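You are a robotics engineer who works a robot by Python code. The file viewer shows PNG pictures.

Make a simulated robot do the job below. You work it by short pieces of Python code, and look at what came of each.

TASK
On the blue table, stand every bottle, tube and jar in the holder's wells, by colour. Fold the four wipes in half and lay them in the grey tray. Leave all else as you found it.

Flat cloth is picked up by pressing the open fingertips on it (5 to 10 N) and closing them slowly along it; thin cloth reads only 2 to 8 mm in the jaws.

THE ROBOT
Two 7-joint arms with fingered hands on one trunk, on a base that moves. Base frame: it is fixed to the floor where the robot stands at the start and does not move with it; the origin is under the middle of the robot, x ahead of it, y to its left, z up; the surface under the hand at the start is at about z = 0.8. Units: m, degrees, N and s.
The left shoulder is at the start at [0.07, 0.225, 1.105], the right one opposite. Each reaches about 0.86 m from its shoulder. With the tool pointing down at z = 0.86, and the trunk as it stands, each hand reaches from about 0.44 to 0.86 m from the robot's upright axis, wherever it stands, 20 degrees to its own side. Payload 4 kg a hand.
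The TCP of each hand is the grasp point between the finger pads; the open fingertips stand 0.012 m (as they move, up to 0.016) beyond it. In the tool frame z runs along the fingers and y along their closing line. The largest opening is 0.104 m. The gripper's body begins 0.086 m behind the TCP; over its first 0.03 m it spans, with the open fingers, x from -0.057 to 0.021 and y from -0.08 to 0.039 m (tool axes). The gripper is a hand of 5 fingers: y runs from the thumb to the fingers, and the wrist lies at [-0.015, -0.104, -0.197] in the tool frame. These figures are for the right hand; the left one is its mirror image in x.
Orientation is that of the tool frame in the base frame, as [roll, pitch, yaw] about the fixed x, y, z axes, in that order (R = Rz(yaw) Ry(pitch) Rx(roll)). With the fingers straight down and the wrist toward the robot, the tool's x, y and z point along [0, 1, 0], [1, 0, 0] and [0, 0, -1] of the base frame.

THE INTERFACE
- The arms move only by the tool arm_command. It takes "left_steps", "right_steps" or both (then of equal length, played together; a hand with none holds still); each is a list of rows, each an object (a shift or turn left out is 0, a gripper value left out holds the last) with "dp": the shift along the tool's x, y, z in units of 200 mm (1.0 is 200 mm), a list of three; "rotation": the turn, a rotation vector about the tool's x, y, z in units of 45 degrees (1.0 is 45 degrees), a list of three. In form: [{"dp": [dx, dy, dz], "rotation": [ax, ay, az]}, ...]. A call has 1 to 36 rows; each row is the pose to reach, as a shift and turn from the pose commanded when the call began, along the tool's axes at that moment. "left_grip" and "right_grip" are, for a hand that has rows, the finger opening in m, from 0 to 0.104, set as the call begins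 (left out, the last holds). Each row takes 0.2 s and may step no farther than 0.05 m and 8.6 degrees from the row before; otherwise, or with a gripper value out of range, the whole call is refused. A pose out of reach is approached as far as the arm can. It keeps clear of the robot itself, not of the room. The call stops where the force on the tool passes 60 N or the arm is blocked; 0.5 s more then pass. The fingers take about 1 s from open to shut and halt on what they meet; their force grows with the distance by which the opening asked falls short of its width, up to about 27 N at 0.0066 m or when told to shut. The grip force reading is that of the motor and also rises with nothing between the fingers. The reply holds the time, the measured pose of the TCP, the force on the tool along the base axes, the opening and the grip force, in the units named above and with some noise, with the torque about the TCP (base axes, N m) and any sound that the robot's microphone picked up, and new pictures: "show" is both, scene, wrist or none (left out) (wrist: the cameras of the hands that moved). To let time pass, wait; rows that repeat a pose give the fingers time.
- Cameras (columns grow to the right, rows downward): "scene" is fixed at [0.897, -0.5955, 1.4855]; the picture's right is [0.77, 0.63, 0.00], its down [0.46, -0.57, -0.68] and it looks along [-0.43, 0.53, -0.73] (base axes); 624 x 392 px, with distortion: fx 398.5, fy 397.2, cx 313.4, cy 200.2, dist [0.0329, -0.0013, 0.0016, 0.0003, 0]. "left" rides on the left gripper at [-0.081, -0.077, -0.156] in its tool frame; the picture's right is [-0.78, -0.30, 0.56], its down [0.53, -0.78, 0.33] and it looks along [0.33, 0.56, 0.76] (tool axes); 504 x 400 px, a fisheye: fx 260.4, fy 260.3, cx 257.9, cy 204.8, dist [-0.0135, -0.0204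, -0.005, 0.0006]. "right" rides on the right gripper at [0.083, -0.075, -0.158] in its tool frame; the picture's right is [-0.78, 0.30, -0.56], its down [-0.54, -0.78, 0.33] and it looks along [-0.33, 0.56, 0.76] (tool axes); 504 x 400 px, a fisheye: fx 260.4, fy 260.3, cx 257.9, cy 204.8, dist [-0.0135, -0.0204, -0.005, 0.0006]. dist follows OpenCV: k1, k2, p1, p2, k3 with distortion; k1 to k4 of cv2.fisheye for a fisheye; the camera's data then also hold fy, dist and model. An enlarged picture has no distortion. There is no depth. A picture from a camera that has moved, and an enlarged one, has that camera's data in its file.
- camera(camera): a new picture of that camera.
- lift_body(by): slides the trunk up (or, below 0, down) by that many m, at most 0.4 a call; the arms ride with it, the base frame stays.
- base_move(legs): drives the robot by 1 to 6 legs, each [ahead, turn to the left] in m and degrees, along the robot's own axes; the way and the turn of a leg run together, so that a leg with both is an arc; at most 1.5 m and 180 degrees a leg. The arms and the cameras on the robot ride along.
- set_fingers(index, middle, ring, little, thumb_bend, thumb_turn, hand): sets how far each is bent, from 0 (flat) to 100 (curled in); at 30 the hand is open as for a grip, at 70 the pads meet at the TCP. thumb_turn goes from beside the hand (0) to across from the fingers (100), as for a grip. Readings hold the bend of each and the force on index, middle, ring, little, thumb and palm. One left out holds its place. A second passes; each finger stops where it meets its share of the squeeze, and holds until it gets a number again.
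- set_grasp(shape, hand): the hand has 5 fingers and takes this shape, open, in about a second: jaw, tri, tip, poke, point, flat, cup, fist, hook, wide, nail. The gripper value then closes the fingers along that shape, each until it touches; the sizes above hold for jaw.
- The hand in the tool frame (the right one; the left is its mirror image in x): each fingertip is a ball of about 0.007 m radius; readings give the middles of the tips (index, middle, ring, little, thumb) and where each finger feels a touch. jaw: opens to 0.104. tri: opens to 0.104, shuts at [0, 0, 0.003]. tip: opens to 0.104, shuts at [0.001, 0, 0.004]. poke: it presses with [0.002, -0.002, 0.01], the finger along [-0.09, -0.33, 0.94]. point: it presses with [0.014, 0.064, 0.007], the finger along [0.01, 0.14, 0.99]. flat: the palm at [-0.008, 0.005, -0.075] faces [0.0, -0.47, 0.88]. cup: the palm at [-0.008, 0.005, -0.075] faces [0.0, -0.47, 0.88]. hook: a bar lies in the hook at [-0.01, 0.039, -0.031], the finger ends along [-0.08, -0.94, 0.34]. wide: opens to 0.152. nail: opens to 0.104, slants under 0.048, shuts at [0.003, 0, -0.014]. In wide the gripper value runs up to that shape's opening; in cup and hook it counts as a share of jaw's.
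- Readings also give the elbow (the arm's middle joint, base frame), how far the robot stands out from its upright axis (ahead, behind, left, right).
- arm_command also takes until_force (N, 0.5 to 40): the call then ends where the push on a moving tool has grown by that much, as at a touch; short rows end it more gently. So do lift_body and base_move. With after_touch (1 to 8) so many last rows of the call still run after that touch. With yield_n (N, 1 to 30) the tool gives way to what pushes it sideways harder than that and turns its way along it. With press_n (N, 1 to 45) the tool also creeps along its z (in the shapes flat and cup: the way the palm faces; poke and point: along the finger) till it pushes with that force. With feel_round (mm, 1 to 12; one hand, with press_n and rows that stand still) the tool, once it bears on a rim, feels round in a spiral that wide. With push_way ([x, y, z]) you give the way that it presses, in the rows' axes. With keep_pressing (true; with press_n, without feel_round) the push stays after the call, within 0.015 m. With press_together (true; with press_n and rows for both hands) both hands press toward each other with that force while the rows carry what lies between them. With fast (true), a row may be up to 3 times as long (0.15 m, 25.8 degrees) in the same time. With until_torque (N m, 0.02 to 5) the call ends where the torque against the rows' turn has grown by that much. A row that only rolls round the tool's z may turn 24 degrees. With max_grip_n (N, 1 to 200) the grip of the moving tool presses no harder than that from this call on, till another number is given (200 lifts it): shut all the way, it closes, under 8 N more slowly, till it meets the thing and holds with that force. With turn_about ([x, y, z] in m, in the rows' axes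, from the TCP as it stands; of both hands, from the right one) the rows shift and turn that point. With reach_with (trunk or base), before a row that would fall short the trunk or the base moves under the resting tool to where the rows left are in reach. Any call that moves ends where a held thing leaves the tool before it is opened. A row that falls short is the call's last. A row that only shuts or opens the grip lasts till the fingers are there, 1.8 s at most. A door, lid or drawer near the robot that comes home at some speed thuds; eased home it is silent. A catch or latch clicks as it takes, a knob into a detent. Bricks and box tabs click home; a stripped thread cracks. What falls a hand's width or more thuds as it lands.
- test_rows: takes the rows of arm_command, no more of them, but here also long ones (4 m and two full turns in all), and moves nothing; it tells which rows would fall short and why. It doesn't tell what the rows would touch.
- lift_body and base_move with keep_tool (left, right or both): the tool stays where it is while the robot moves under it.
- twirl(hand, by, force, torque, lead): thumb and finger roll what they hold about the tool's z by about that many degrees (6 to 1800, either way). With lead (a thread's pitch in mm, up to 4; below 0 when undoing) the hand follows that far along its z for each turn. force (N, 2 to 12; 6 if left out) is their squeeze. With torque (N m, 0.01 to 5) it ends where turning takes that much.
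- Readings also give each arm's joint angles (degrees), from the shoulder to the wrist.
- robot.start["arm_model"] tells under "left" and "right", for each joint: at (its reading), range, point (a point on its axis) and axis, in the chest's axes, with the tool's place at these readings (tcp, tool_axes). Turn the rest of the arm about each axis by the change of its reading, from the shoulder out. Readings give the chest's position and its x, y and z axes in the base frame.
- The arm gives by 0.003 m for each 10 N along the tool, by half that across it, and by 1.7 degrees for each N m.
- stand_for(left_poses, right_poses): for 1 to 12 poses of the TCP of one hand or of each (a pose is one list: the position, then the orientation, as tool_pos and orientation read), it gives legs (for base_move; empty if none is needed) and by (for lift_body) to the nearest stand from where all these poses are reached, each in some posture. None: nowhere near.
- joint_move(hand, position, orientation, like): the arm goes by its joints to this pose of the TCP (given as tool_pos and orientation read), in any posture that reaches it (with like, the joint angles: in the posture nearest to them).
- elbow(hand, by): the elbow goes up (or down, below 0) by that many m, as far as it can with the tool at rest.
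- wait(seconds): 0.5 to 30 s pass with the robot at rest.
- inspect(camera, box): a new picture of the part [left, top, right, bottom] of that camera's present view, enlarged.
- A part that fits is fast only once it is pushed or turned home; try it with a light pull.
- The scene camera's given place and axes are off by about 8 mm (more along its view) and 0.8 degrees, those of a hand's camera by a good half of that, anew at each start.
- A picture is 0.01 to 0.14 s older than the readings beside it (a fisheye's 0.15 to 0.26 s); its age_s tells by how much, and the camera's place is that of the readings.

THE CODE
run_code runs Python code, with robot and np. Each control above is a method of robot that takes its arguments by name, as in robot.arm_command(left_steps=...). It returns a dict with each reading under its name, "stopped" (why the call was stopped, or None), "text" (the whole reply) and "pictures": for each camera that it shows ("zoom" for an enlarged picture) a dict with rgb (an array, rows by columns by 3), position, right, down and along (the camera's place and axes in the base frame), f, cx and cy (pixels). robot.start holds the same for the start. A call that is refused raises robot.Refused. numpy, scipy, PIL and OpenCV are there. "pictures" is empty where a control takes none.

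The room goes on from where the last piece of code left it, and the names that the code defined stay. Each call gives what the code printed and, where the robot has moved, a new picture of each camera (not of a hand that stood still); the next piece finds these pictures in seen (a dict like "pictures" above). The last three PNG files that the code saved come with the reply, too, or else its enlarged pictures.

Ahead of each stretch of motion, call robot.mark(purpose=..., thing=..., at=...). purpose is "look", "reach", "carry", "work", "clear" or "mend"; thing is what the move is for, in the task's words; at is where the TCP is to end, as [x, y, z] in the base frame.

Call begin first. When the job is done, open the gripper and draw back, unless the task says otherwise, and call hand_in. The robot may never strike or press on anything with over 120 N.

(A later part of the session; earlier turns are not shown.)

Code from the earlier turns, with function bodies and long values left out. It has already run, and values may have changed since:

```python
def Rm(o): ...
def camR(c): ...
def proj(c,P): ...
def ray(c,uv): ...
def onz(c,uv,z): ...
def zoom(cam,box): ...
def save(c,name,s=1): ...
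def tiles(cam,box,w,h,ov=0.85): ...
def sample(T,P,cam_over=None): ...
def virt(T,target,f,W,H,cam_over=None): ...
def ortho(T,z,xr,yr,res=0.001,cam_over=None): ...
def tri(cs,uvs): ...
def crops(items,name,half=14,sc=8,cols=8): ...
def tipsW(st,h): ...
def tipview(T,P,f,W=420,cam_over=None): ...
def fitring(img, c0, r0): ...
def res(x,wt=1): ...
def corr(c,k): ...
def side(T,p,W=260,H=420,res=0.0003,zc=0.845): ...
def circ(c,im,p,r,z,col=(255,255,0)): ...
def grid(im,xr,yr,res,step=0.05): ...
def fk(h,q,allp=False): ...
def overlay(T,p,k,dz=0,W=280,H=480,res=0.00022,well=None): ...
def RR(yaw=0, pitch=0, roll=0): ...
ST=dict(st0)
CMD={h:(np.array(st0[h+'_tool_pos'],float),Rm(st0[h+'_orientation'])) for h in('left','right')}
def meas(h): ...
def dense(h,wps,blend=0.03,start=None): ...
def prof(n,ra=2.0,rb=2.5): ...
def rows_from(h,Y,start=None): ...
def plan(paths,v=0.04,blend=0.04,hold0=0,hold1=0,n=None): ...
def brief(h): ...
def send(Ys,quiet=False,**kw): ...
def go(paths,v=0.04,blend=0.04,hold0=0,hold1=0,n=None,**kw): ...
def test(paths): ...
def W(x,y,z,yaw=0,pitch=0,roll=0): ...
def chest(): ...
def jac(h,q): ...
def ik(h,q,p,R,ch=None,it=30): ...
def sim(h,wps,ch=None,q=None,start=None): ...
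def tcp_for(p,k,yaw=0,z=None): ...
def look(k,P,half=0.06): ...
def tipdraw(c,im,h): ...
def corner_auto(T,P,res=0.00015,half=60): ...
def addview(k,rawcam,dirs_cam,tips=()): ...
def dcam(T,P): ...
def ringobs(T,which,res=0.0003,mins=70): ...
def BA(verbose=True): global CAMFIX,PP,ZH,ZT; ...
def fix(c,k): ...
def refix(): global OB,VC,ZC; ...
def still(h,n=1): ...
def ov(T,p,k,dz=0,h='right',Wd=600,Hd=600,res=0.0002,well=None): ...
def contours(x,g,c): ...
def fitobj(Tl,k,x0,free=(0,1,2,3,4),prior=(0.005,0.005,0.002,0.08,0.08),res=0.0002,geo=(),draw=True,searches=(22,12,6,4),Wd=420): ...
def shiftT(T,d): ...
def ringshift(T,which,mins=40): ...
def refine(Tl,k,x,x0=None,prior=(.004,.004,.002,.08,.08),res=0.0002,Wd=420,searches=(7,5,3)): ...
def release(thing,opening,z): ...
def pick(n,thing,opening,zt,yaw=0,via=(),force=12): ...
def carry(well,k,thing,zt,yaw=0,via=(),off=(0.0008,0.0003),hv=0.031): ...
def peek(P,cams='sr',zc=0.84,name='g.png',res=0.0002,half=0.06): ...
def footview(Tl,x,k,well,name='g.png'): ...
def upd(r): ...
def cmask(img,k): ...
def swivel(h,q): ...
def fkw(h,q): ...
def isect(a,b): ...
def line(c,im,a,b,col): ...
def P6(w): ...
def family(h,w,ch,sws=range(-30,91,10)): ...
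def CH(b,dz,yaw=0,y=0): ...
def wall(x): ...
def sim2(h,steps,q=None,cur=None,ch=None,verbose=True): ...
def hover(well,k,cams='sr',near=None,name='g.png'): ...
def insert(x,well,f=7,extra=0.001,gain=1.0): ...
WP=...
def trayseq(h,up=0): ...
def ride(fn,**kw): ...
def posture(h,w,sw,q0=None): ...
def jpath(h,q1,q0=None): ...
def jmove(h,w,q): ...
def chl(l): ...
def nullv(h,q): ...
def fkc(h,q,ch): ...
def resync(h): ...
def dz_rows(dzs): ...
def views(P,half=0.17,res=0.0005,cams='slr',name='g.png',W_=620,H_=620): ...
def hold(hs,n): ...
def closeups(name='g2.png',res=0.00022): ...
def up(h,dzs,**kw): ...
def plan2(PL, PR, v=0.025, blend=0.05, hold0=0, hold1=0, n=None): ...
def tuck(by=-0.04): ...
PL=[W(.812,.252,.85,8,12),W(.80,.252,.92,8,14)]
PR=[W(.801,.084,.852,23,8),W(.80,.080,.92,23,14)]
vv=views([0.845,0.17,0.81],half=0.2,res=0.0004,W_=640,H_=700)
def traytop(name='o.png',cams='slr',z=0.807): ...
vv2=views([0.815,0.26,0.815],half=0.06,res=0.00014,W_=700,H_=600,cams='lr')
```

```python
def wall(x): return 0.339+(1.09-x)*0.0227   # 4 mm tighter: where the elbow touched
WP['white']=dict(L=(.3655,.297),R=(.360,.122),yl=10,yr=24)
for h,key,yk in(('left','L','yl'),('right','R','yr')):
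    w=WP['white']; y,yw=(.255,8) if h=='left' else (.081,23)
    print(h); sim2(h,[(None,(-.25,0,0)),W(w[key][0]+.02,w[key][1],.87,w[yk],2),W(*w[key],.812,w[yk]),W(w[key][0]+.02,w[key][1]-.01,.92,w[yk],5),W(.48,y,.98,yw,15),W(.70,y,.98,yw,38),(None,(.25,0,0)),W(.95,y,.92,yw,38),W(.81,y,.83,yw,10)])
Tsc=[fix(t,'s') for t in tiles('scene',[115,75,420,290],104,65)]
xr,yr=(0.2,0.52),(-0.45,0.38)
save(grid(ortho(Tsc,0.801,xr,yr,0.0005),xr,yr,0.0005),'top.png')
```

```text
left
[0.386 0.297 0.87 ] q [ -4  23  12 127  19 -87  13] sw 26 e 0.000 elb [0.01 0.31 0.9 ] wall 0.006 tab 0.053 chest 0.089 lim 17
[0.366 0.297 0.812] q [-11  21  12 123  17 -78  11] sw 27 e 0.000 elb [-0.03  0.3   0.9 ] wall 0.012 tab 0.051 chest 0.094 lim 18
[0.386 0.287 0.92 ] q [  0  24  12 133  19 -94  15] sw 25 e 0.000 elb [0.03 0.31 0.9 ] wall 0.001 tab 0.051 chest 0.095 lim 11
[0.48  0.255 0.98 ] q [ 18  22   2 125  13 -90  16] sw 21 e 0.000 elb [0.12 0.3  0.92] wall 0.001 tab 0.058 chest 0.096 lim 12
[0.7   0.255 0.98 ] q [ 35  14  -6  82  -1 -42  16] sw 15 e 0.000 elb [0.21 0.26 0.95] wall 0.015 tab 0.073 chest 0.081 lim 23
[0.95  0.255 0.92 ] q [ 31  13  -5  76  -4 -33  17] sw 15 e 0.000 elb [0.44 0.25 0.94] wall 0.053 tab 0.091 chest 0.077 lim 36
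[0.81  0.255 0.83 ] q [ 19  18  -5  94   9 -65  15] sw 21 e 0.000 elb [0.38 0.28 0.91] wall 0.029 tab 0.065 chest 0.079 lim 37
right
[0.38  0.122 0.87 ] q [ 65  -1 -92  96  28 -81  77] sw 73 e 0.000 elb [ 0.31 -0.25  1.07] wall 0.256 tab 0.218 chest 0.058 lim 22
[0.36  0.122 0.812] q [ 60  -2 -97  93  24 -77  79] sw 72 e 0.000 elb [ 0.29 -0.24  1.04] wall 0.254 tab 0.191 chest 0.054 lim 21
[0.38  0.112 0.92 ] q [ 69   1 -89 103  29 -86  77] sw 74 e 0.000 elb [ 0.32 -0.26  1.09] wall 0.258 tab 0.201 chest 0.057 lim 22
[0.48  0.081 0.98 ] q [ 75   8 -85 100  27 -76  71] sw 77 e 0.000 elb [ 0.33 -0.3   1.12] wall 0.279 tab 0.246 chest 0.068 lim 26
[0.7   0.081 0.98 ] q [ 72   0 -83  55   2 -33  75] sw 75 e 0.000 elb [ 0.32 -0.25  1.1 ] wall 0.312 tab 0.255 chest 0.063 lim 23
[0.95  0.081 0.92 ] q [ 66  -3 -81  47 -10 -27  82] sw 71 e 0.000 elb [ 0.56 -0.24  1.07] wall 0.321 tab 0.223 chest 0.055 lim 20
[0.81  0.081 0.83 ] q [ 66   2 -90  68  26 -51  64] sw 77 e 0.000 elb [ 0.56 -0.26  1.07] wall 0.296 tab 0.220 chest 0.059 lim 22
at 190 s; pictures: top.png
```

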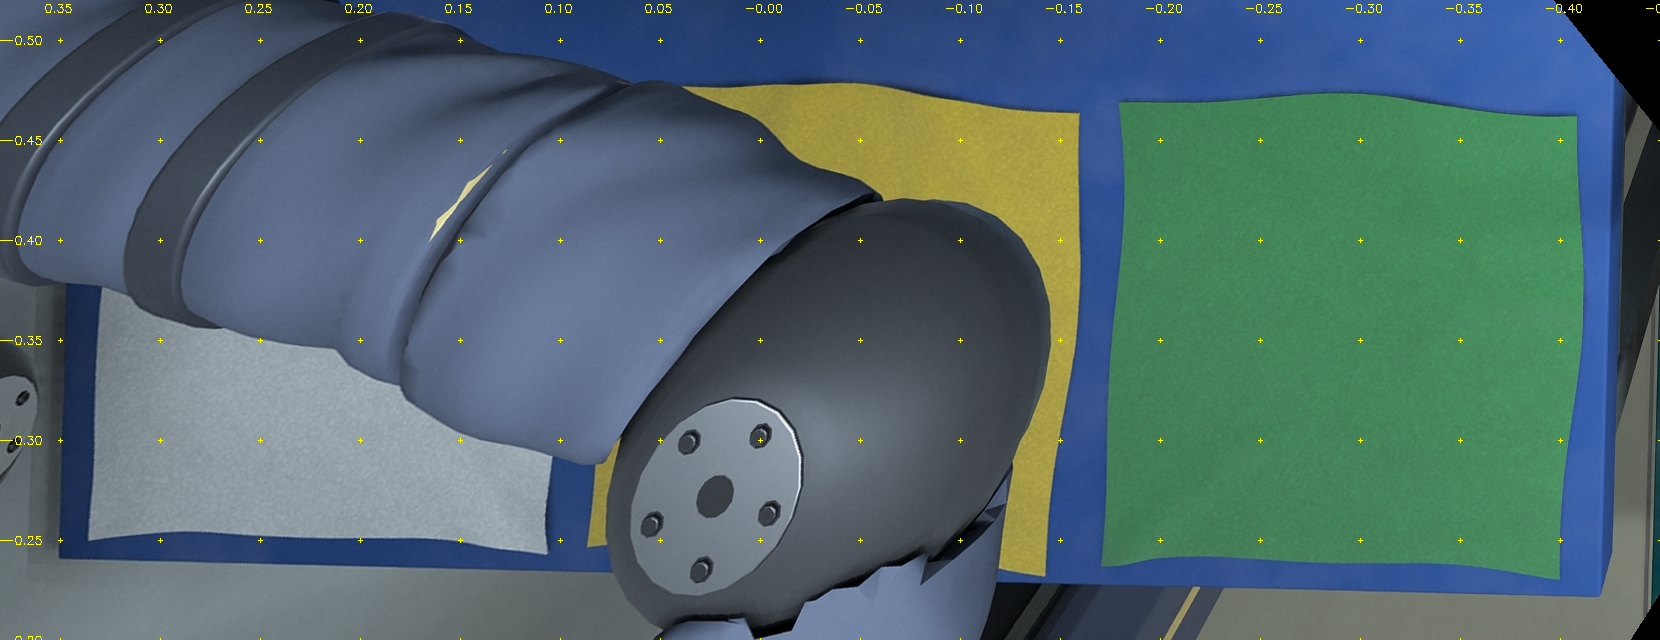

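```python
WP['white']=dict(L=(.367,.296),R=(.360,.124),yl=6,yr=22); w=WP['white']
robot.mark(purpose='reach',thing='white wipe',at=[*w['L'],0.812])
r=ride(robot.base_move,legs=[[-0.25,0.0]])
pre=W(*w['L'],.85,6,-0.7)
for sw in(8,12,16): print(sw,posture('left',pre,sw).round(1))
qL=posture('left',pre,13); jpath('left',qL)
```

```text
left p [0.5473 0.2504 0.9204] err mm [ 1.7 -0.3 -0.3] rot err [ 0.19  0.08 -0.25] F [1.2, 0.2, 0.7] open 0.0257 gf 0.0 ff [0.0, 0.0, 0.1, 0.0, 0.0, 0.0] elbow [0.139, 0.275, 0.919]
right p [0.5464 0.0784 0.922 ] err mm [ 0.9 -0.3  1.4] rot err [ 0.29 -0.14 -0.35] F [-0.4, 0.7, -1.4] open 0.0218 gf 0.1 ff [0.1, 0.1, 0.0, 0.0, 0.0, 0.0] elbow [0.321, -0.289, 1.103]
stopped None chest [-0.0653 -0.05    1.2042] [-0.0669, -0.0497, 0.2] [0.66, 0.27, 0.39, 0.31] 192.1
8 [ -1.1   7.1  21.8 125.8  15.  -91.2  -8.4]
12 [ -2.4  10.4  19.9 125.8  16.7 -90.2  -4.9]
16 [ -3.5  13.6  18.1 125.8  18.3 -89.1  -1.4]
0.00 tcp [0.547 0.251 0.921] elb [0.138 0.276 0.919] wr [0.398 0.245 1.087] wall 0.037 chest 0.087
0.17 tcp [0.52  0.257 0.906] elb [0.118 0.271 0.909] wr [0.378 0.254 1.078] wall 0.042 chest 0.085
0.33 tcp [0.492 0.264 0.892] elb [0.097 0.266 0.9  ] wr [0.357 0.264 1.07 ] wall 0.048 chest 0.083
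0.50 tcp [0.463 0.271 0.879] elb [0.076 0.261 0.893] wr [0.336 0.274 1.063] wall 0.044 chest 0.081
0.67 tcp [0.432 0.279 0.868] elb [0.054 0.256 0.887] wr [0.313 0.283 1.057] wall 0.035 chest 0.079
0.83 tcp [0.4   0.288 0.858] elb [0.031 0.251 0.884] wr [0.289 0.292 1.052] wall 0.027 chest 0.078
1.00 tcp [0.367 0.296 0.85 ] elb [0.008 0.246 0.881] wr [0.264 0.3   1.048] wall 0.020 chest 0.076
at 192 s; pictures: scene, right, left
```

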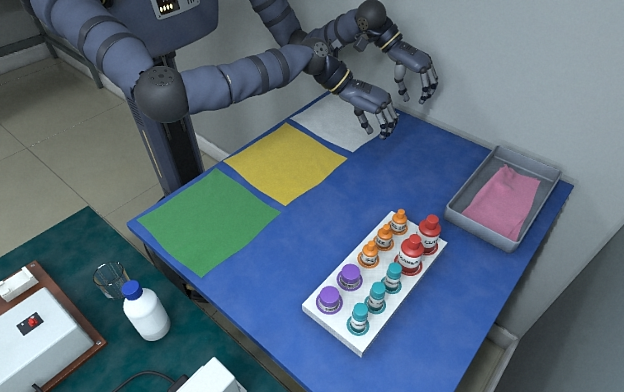

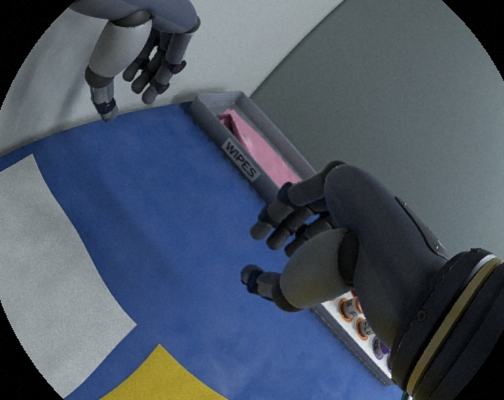

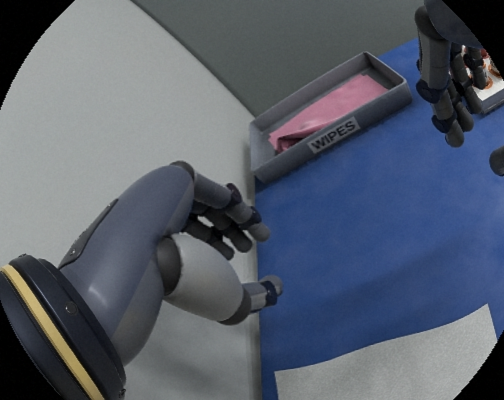

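```python
LR=['left','right']
r=jmove('left',pre,qL)
assert not r['stopped'] and ST['left_elbow'][1]<0.28
def approach(w,op=0.066,viaR=(),viaL=()):
    PL=list(viaL)+[W(*w['L'],.83,w['yl'],-0.7),W(*w['L'],.8135,w['yl'],-0.7)]; PR=list(viaR)+[W(*w['R'],.85,w['yr'],-0.7),W(*w['R'],.8135,w['yr'],-0.7)]
    return go({'left':PL,'right':PR},v=0.035,blend=0.03,left_grip=op,right_grip=op,max_grip_n=25)
def ridge(op=0.04,f=5,hs=LR):
    r=send(hold(hs,2),press_n=f)
    for h in hs: resync(h)
    r=send(hold(hs,3),press_n=f,**{h+'_grip':op for h in hs})
    for h in hs: resync(h); print(ST[h+'_fingertips'])
r=approach(w); assert not r['stopped']
robot.mark(purpose='work',thing='white wipe',at=[*w['R'],0.812])
ridge()
vv=views([0.364,0.21,0.81],half=0.2,res=0.00045); closeups()
```

```text
left p [0.3669 0.296  0.8495] err mm [-0.1  0.  -0.5] rot err [-0.1  -0.01  0.1 ] F [1.9, 1.7, 1.6] open 0.0257 gf 0.1 ff [0.0, 0.0, 0.0, 0.0, 0.1, 0.1] elbow [0.006, 0.25, 0.882]
stopped None [-3.2, 12.0, 19.2, 126.1, 17.6, -89.7, -3.0] sw 14 [0.66, 0.27, 0.41, 0.31] 193.7
left p [0.3671 0.2958 0.8135] err mm [ 0.1 -0.2 -0. ] rot err [-0.1  -0.01  0.1 ] F [1.2, 1.4, 1.7] open 0.066 gf 0.0 ff [0.0, 0.0, 0.0, 0.0, 0.0, 0.1] elbow [-0.016, 0.258, 0.885]
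right p [0.3616 0.1257 0.8143] err mm [1.6 1.7 0.8] rot err [ 0.17 -0.15 -0.1 ] F [-0.3, 0.2, -0.3] open 0.0637 gf 0.1 ff [0.0, 0.1, 0.0, 0.0, 0.0, 0.0] elbow [0.282, -0.237, 1.026]
  >> ["left joints allow a turn about the tool's z of: [220.0, -60.0]", "right joints allow a turn about the tool's z of: [40.0, -130.0]"]
left p [0.367  0.2958 0.8128] err mm [ 0.  -0.2 -0.7] rot err [ 0.02 -0.2   0.1 ] F [1.4, 0.9, 3.5] open 0.066 gf 0.1 ff [0.0, 0.0, 0.1, 0.1, 0.0, 0.1] elbow [-0.017, 0.258, 0.885]
right p [0.362  0.1256 0.8121] err mm [ 2.   1.6 -1.4] rot err [ 0.32 -0.52 -0.1 ] F [0.2, 0.5, 2.7] open 0.0637 gf 0.0 ff [0.0, 0.1, 0.0, 0.1, 0.0, 0.0] elbow [0.281, -0.237, 1.025]
  >> ["left joints allow a turn about the tool's z of: [220.0, -60.0]", "right joints allow a turn about the tool's z of: [40.0, -130.0]"]
left p [0.3672 0.2957 0.8126] err mm [ 0.2 -0.1 -0.2] rot err [ 0.03 -0.3   0.1 ] F [1.2, 1.3, 3.0] open 0.0393 gf 0.2 ff [0.0, 0.0, 0.0, 0.0, 0.0, 0.2] elbow [-0.018, 0.258, 0.885]
right p [0.3625 0.1265 0.8121] err mm [0.5 0.9 0. ] rot err [ 0.45 -0.57 -0.  ] F [-1.3, 1.6, 2.0] open 0.0393 gf 0.1 ff [0.1, 0.1, 0.1, 0.0, 0.0, 0.0] elbow [0.281, -0.237, 1.024]
STOPPED stopped in row 2 (right hand): the held thing left the tool; the commanded pose is now the measured one
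  >> ["left joints allow a turn about the tool's z of: [220.0, -60.0]", "right joints allow a turn about the tool's z of: [40.0, -130.0]", 'stopped in row 2 (right hand): the held thing left the tool; the commanded pose is now the measured one']
[[-0.0061, 0.0266, 0.0038], [0.0104, 0.0269, 0.0039], [0.0267, 0.027, 0.0004], [0.043, 0.0291, -0.0117], [-0.0006, -0.0273, 0.0027]]
[[0.0061, 0.0277, 0.0039], [-0.0116, 0.0264, 0.0042], [-0.0275, 0.0272, 0.0002], [-0.0431, 0.0296, -0.0115], [-0.0007, -0.0268, 0.0028]]
at 199 s; pictures: scene, right, left, g.png, g2.png
```

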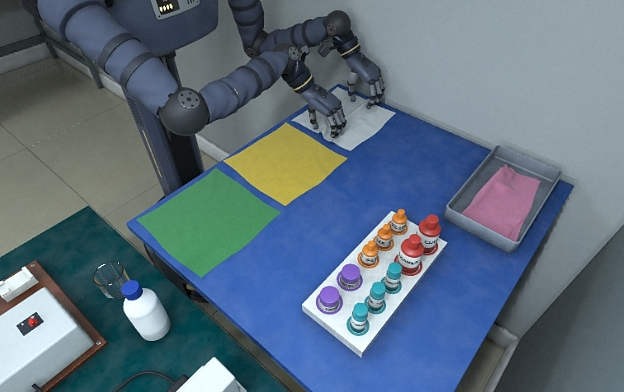

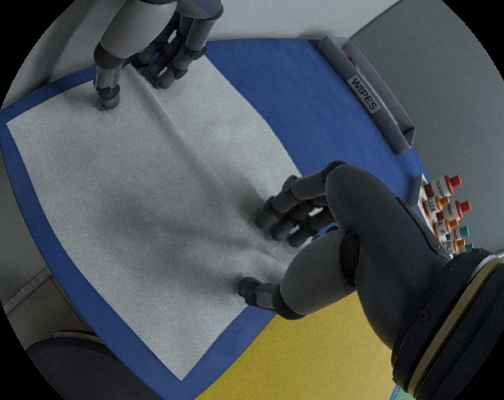

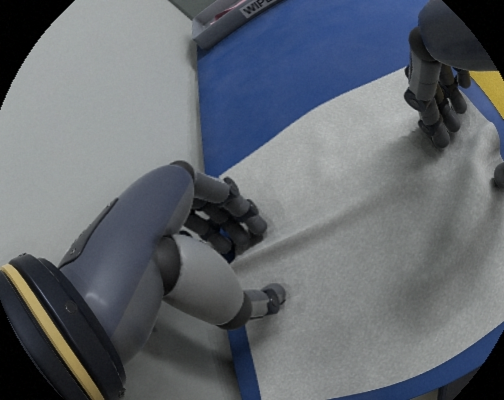

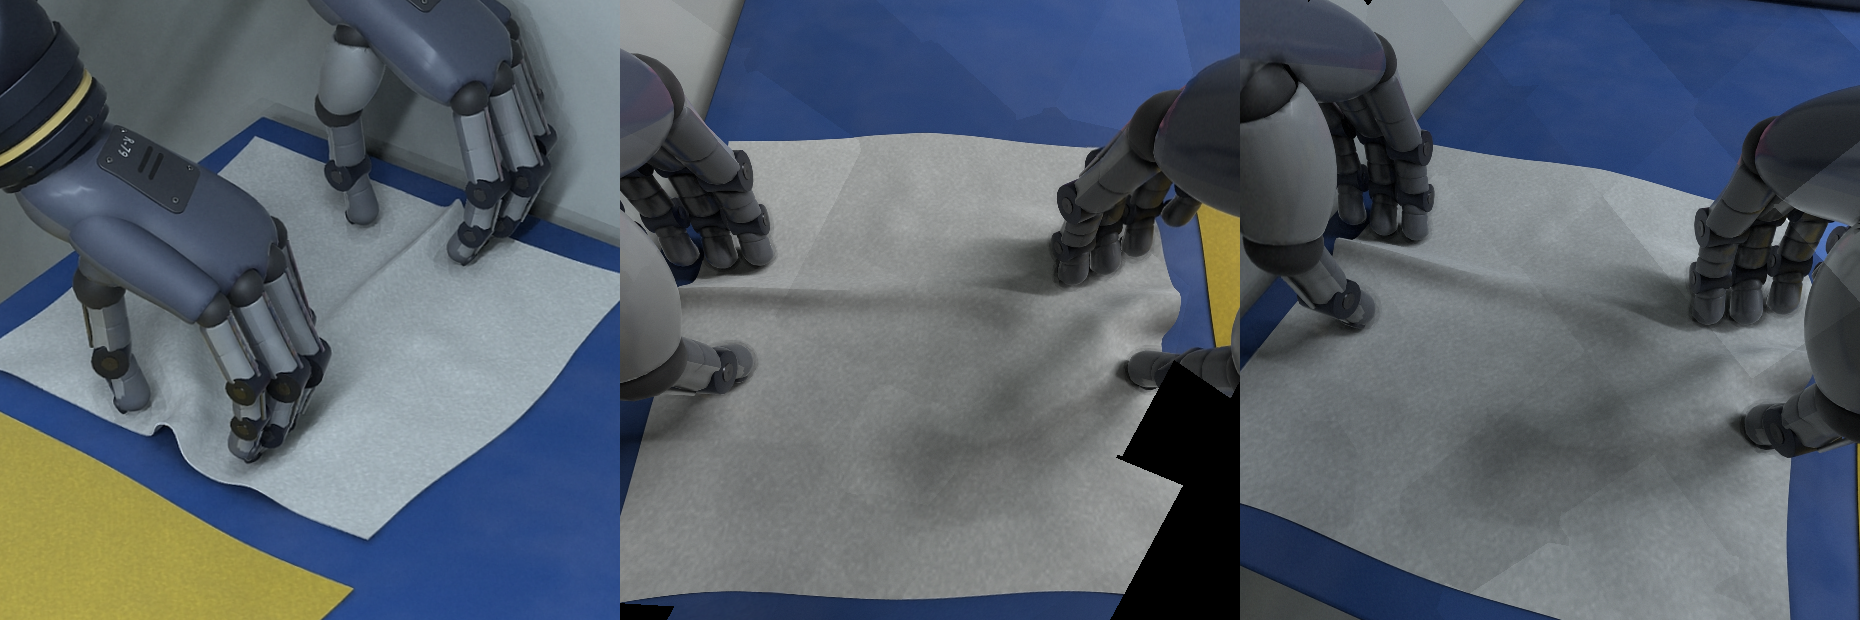

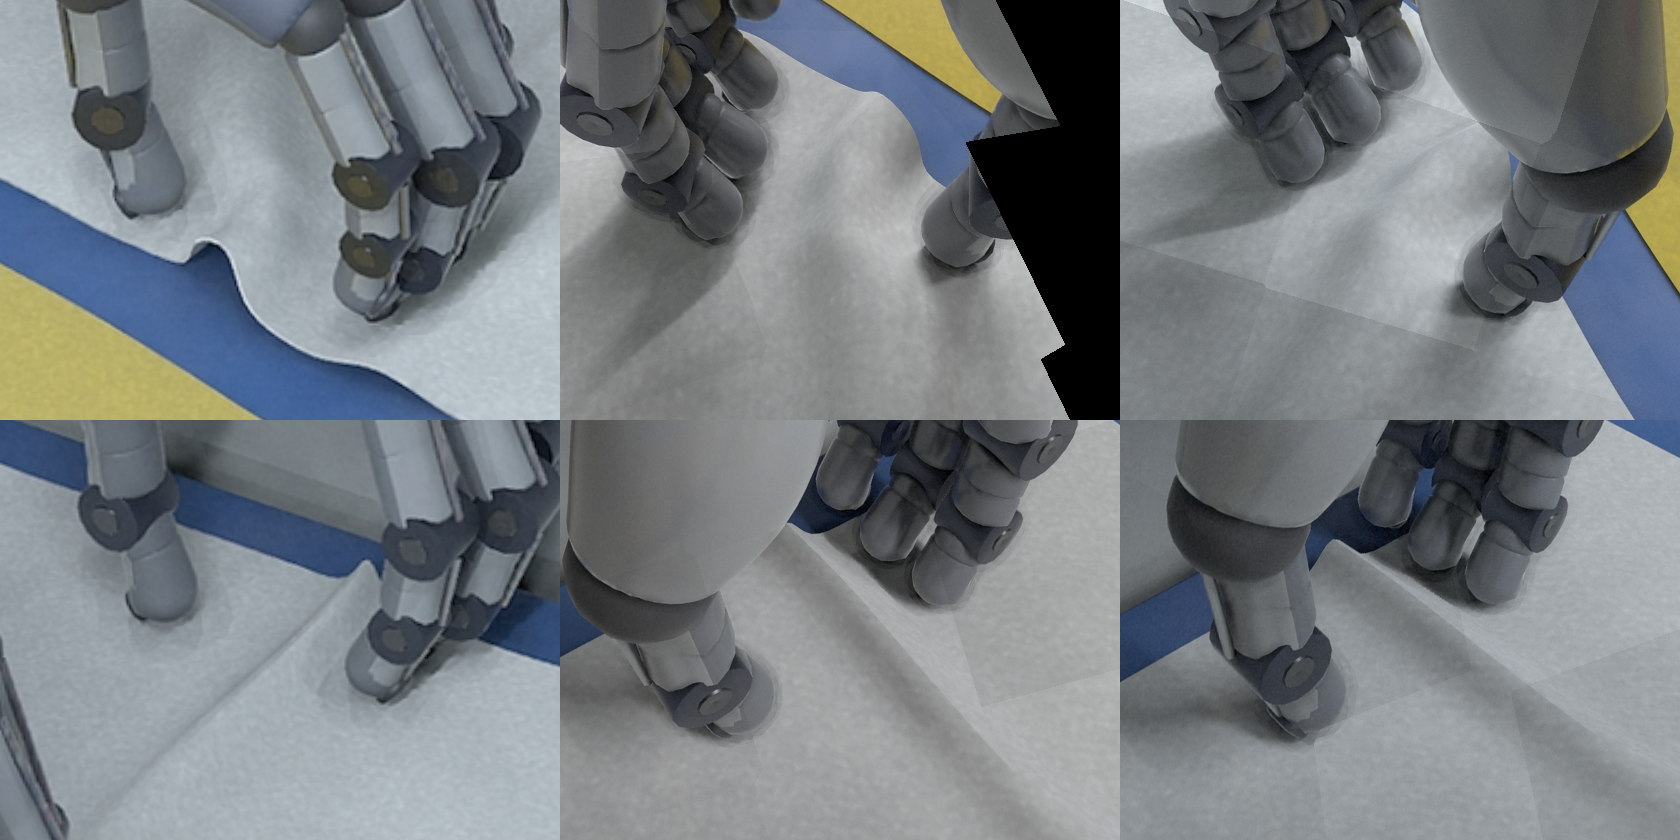

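```python
xr,yr=(0.22,0.50),(0.07,0.35)
o1=grid(ortho(vv['r'][0],0.801,xr,yr,0.0005),xr,yr,0.0005)
r=send(hold(LR,3),press_n=4,left_grip=0.018,right_grip=0.018)
for h in LR: resync(h); print(ST[h+'_fingertips'])
vv=views([0.364,0.21,0.81],half=0.2,res=0.00045); closeups()
save(np.hstack([o1]+[grid(ortho(vv[c][0],0.801,xr,yr,0.0005),xr,yr,0.0005) for c in 'rs']),'g.png')
```

```text
left p [0.367  0.2962 0.8124] err mm [-0.2  0.5 -0.2] rot err [ 0.03 -0.3   0.1 ] F [1.8, 1.9, 4.0] open 0.0175 gf 0.0 ff [0.1, 0.1, 0.0, 0.1, 0.1, 0.0] elbow [-0.018, 0.258, 0.885]
right p [0.3623 0.1264 0.8125] err mm [-0.2 -0.1  0.4] rot err [ 0.41 -0.48 -0.  ] F [1.4, 2.9, 5.3] open 0.0389 gf 0.1 ff [0.1, 0.1, 0.1, 0.1, 0.0, 0.0] elbow [0.281, -0.237, 1.024]
  >> ["left joints allow a turn about the tool's z of: [220.0, -60.0]", "right joints allow a turn about the tool's z of: [40.0, -130.0]"]
[[-0.0061, 0.0154, 0.0049], [0.0102, 0.0163, 0.0034], [0.0264, 0.0173, 0.0003], [0.0421, 0.0186, -0.0124], [-0.0001, -0.0167, 0.0034]]
[[0.0059, 0.0273, 0.0043], [-0.0104, 0.0276, 0.0034], [-0.0275, 0.0272, 0.0002], [-0.0431, 0.0296, -0.0115], [-0.0007, -0.0268, 0.0028]]
at 204 s; pictures: scene, right, left, g2.png, g.png
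```

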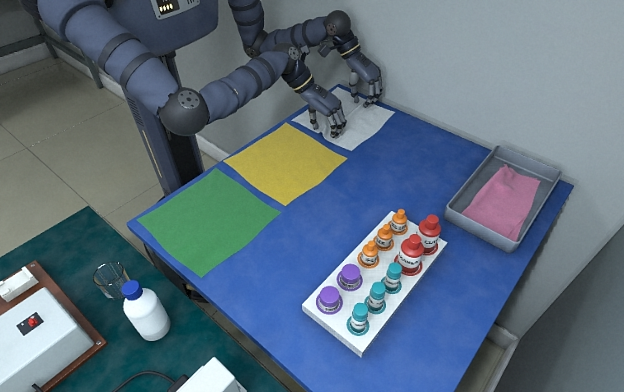

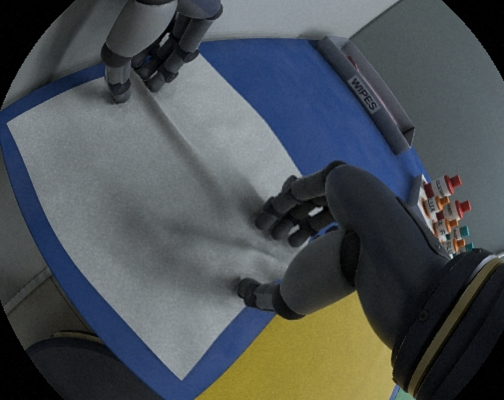

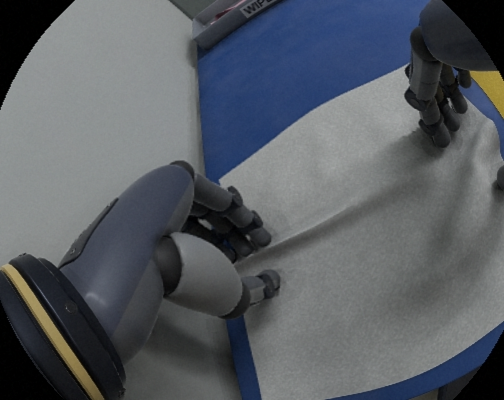

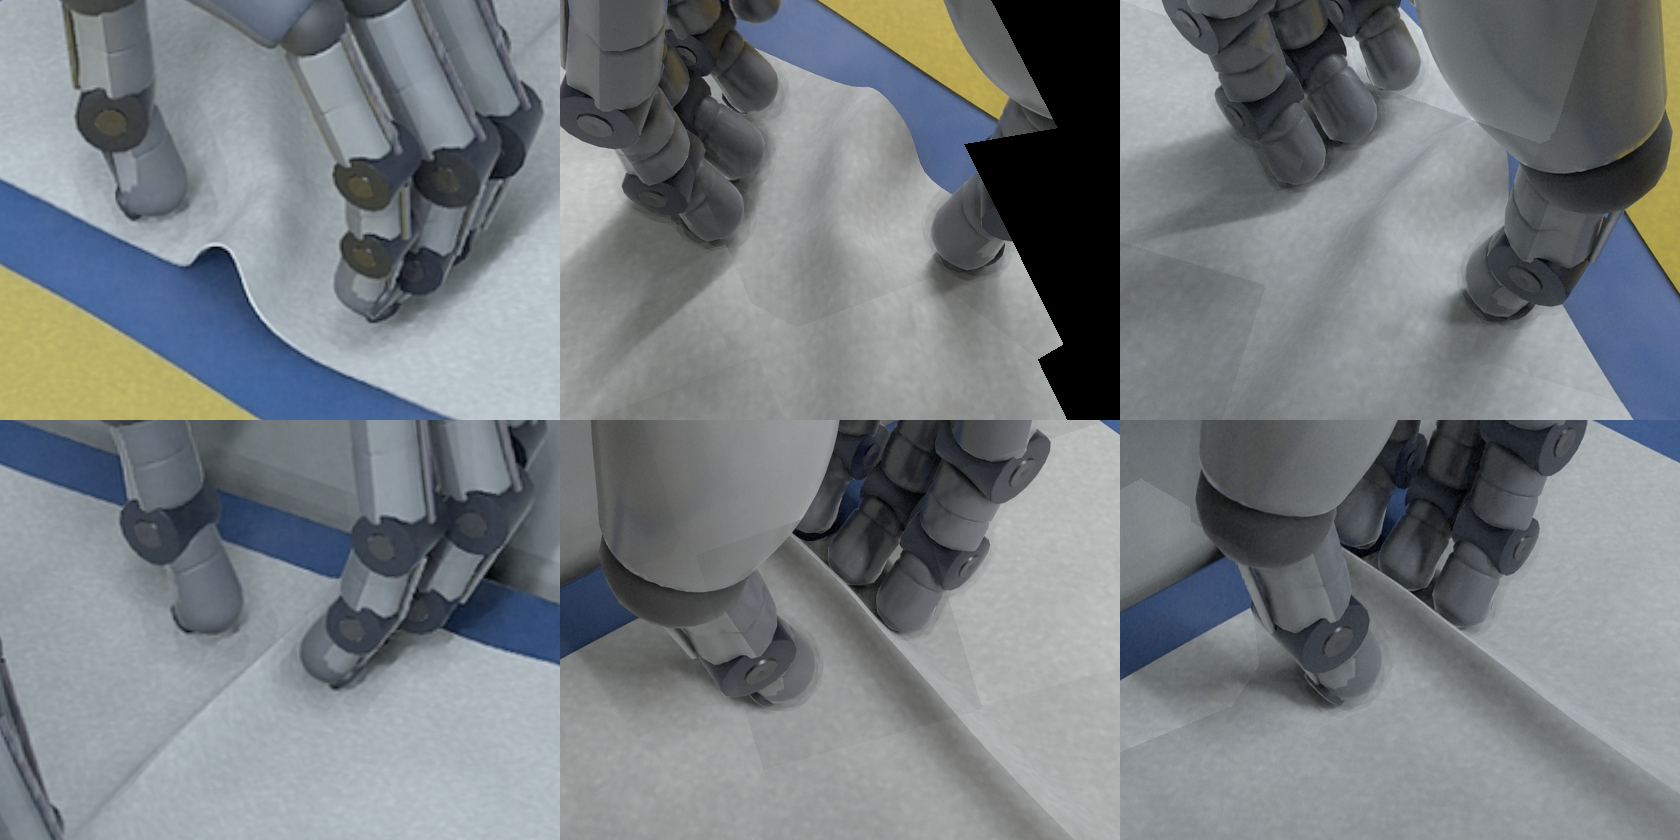

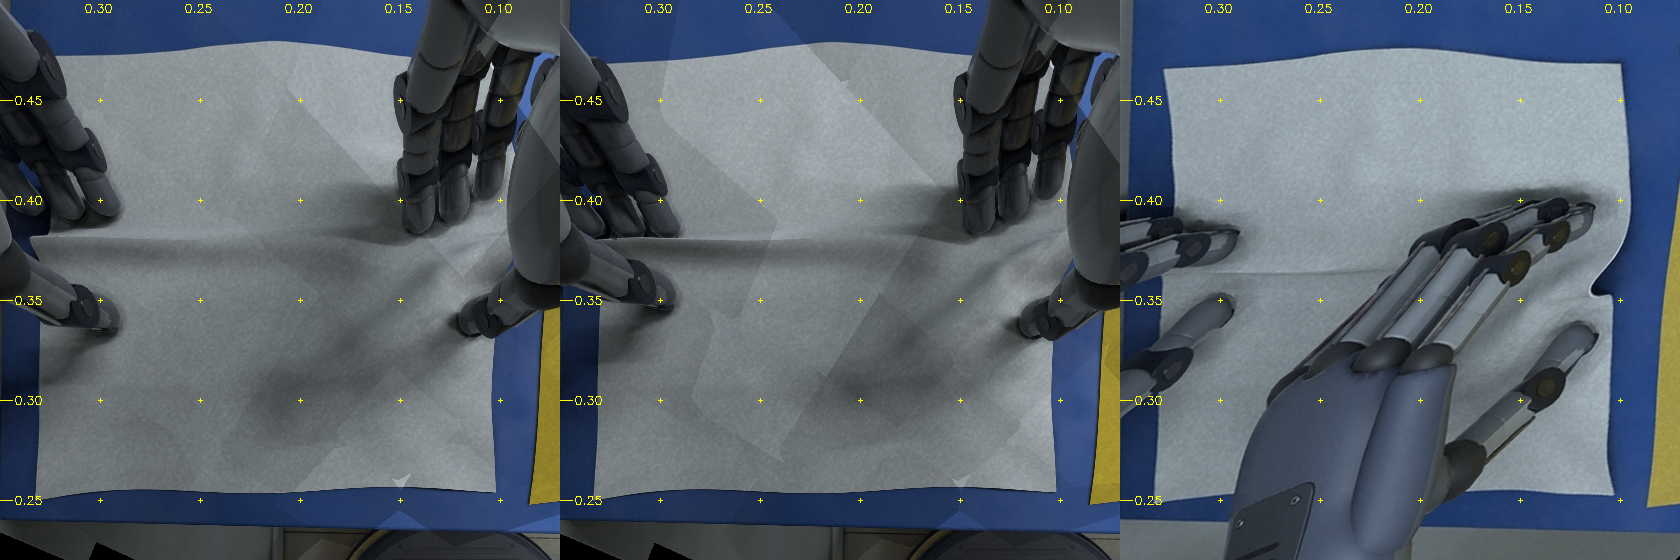

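```python
r=send(hold(LR,2),press_n=6.5,quiet=True)
for h in LR: resync(h)
r=send(hold(LR,3),press_n=6.5,left_grip=0.006,right_grip=0.016)
for h in LR: resync(h); print(ST[h+'_fingertips'])
print(ST['time'])
vv=views([0.364,0.21,0.81],half=0.2,res=0.00045); closeups()
save(np.hstack([grid(ortho(vv[c][0],0.801,xr,yr,0.0005),xr,yr,0.0005) for c in 'lrs']),'g.png')
```

```text
>> ["left joints allow a turn about the tool's z of: [220.0, -60.0]", "right joints allow a turn about the tool's z of: [40.0, -130.0]"]
left p [0.3682 0.2955 0.812 ] err mm [ 0.7 -0.5 -0.2] rot err [ 0.06 -0.6   0.1 ] F [1.6, 1.9, 6.4] open 0.001 gf 0.3 ff [0.0, 0.0, 0.0, 0.0, 0.4, 0.0] elbow [-0.018, 0.258, 0.885]
right p [0.3625 0.1267 0.8117] err mm [-0.2  0.1 -0.7] rot err [ 0.45 -0.57 -0.1 ] F [-0.3, 0.1, 4.9] open 0.0419 gf 0.2 ff [1.2, 0.0, 0.0, 0.0, 0.0, 0.0] elbow [0.28, -0.237, 1.023]
  >> ["left joints allow a turn about the tool's z of: [220.0, -60.0]", "right joints allow a turn about the tool's z of: [40.0, -130.0]"]
[[-0.0057, 0.0074, 0.0047], [0.0109, 0.0055, 0.004], [0.0276, 0.0026, -0.0002], [0.0431, 0.0045, -0.0121], [-0.0006, -0.0076, 0.0029]]
[[0.0059, 0.0273, 0.0043], [-0.0108, 0.0272, 0.0028], [-0.0275, 0.0272, 0.0002], [-0.0431, 0.0296, -0.0115], [-0.0002, -0.0277, 0.0027]]
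210.8
at 211 s; pictures: scene, right, left, g2.png, g.png
```

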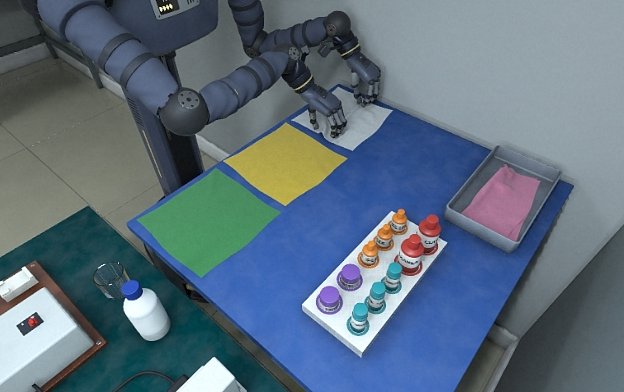

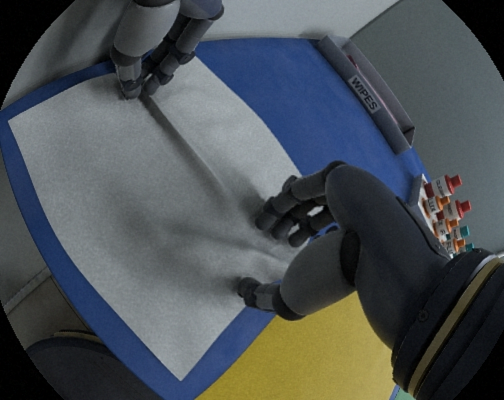

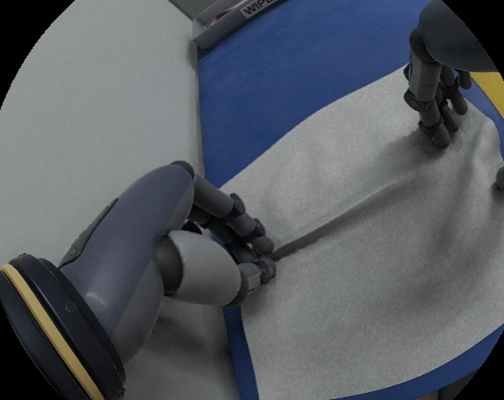

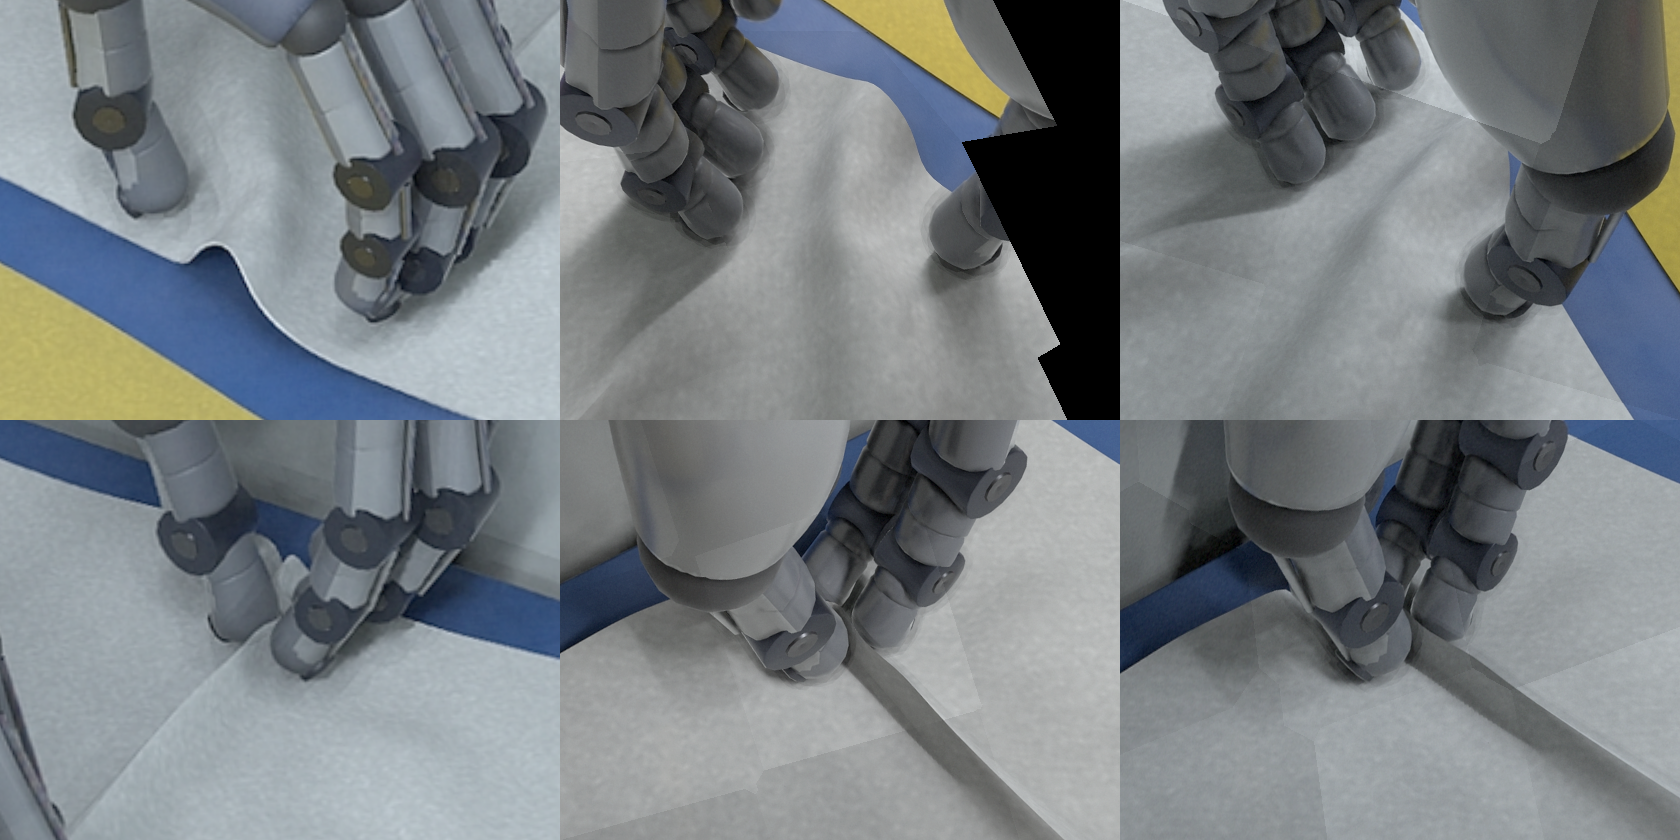

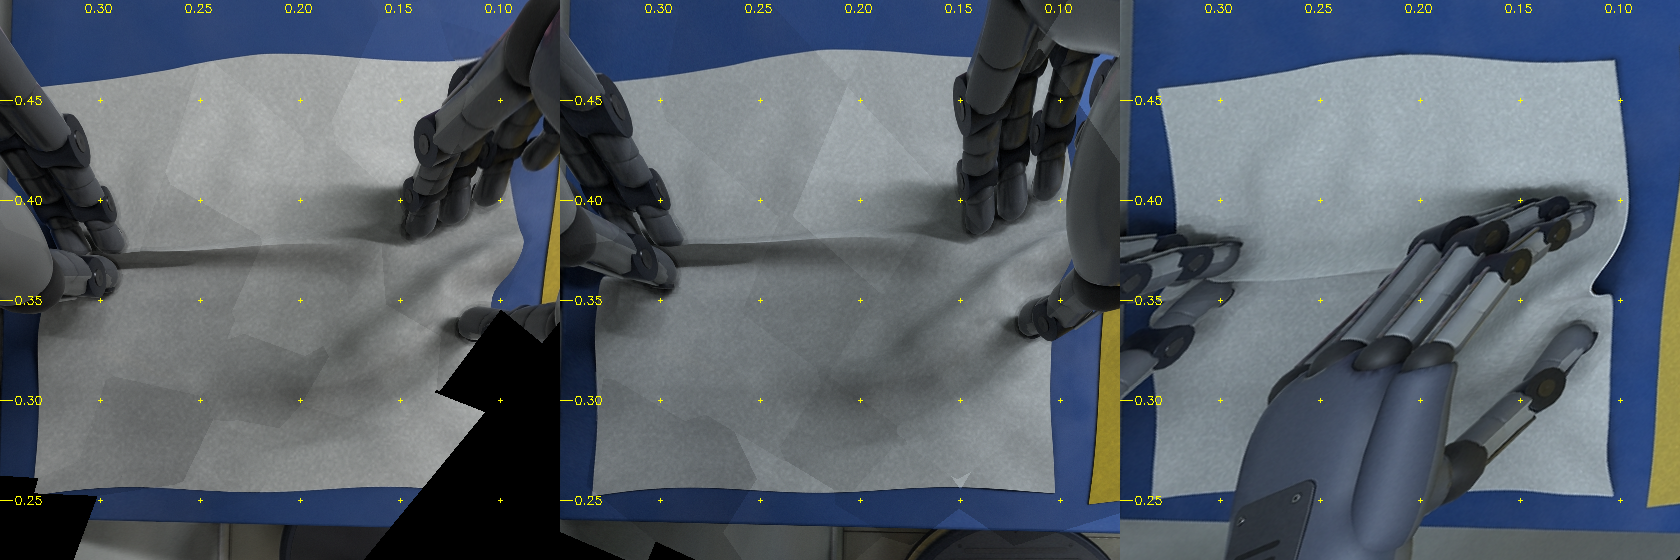

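```python
print({h:(np.round(CMD[h][0],4) if isinstance(CMD[h],(tuple,list)) else CMD[h]) for h in CMD})
closeups()
```

```text
{'left': array([0.3682, 0.2955, 0.812 ]), 'right': array([0.3625, 0.1267, 0.8117])}
at 211 s; pictures: g2.png
```

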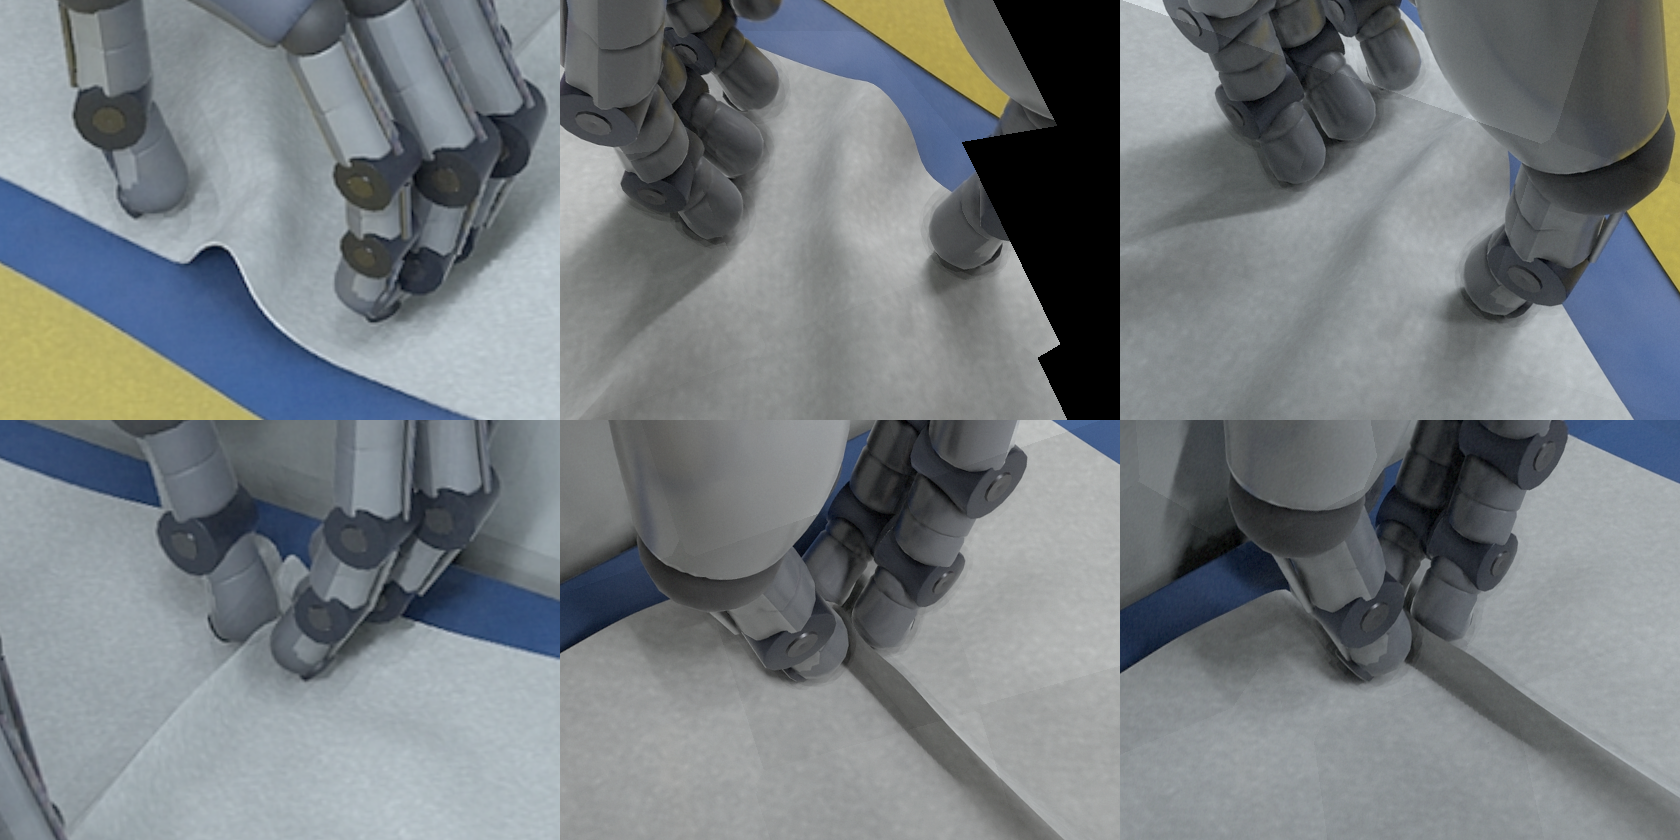

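```python
robot.mark(purpose='work',thing='white wipe',at=[0.3625,0.1267,0.8125])
r=up('right',[0.0005,0.0008,0.0008],right_grip=0.012,max_grip_n=25)
closeups()
```

```text
right p [0.3627 0.1269 0.8123] err mm [ 0.2  0.2 -0.2] rot err [ 0.35 -0.61 -0.  ] F [-0.5, 0.2, 4.2] open 0.0403 gf 0.1 ff [0.1, 0.0, 0.1, 0.0, 0.0, 0.1] elbow [0.28, -0.237, 1.023]
  >> ["right joints allow a turn about the tool's z of: [40.0, -130.0]"]
[[0.0059, 0.0273, 0.0043], [-0.0118, 0.0267, 0.0039], [-0.0275, 0.0272, 0.0002], [-0.0431, 0.0296, -0.0115], [-0.0004, -0.0281, 0.0032]]
at 216 s; pictures: scene, g2.png
```

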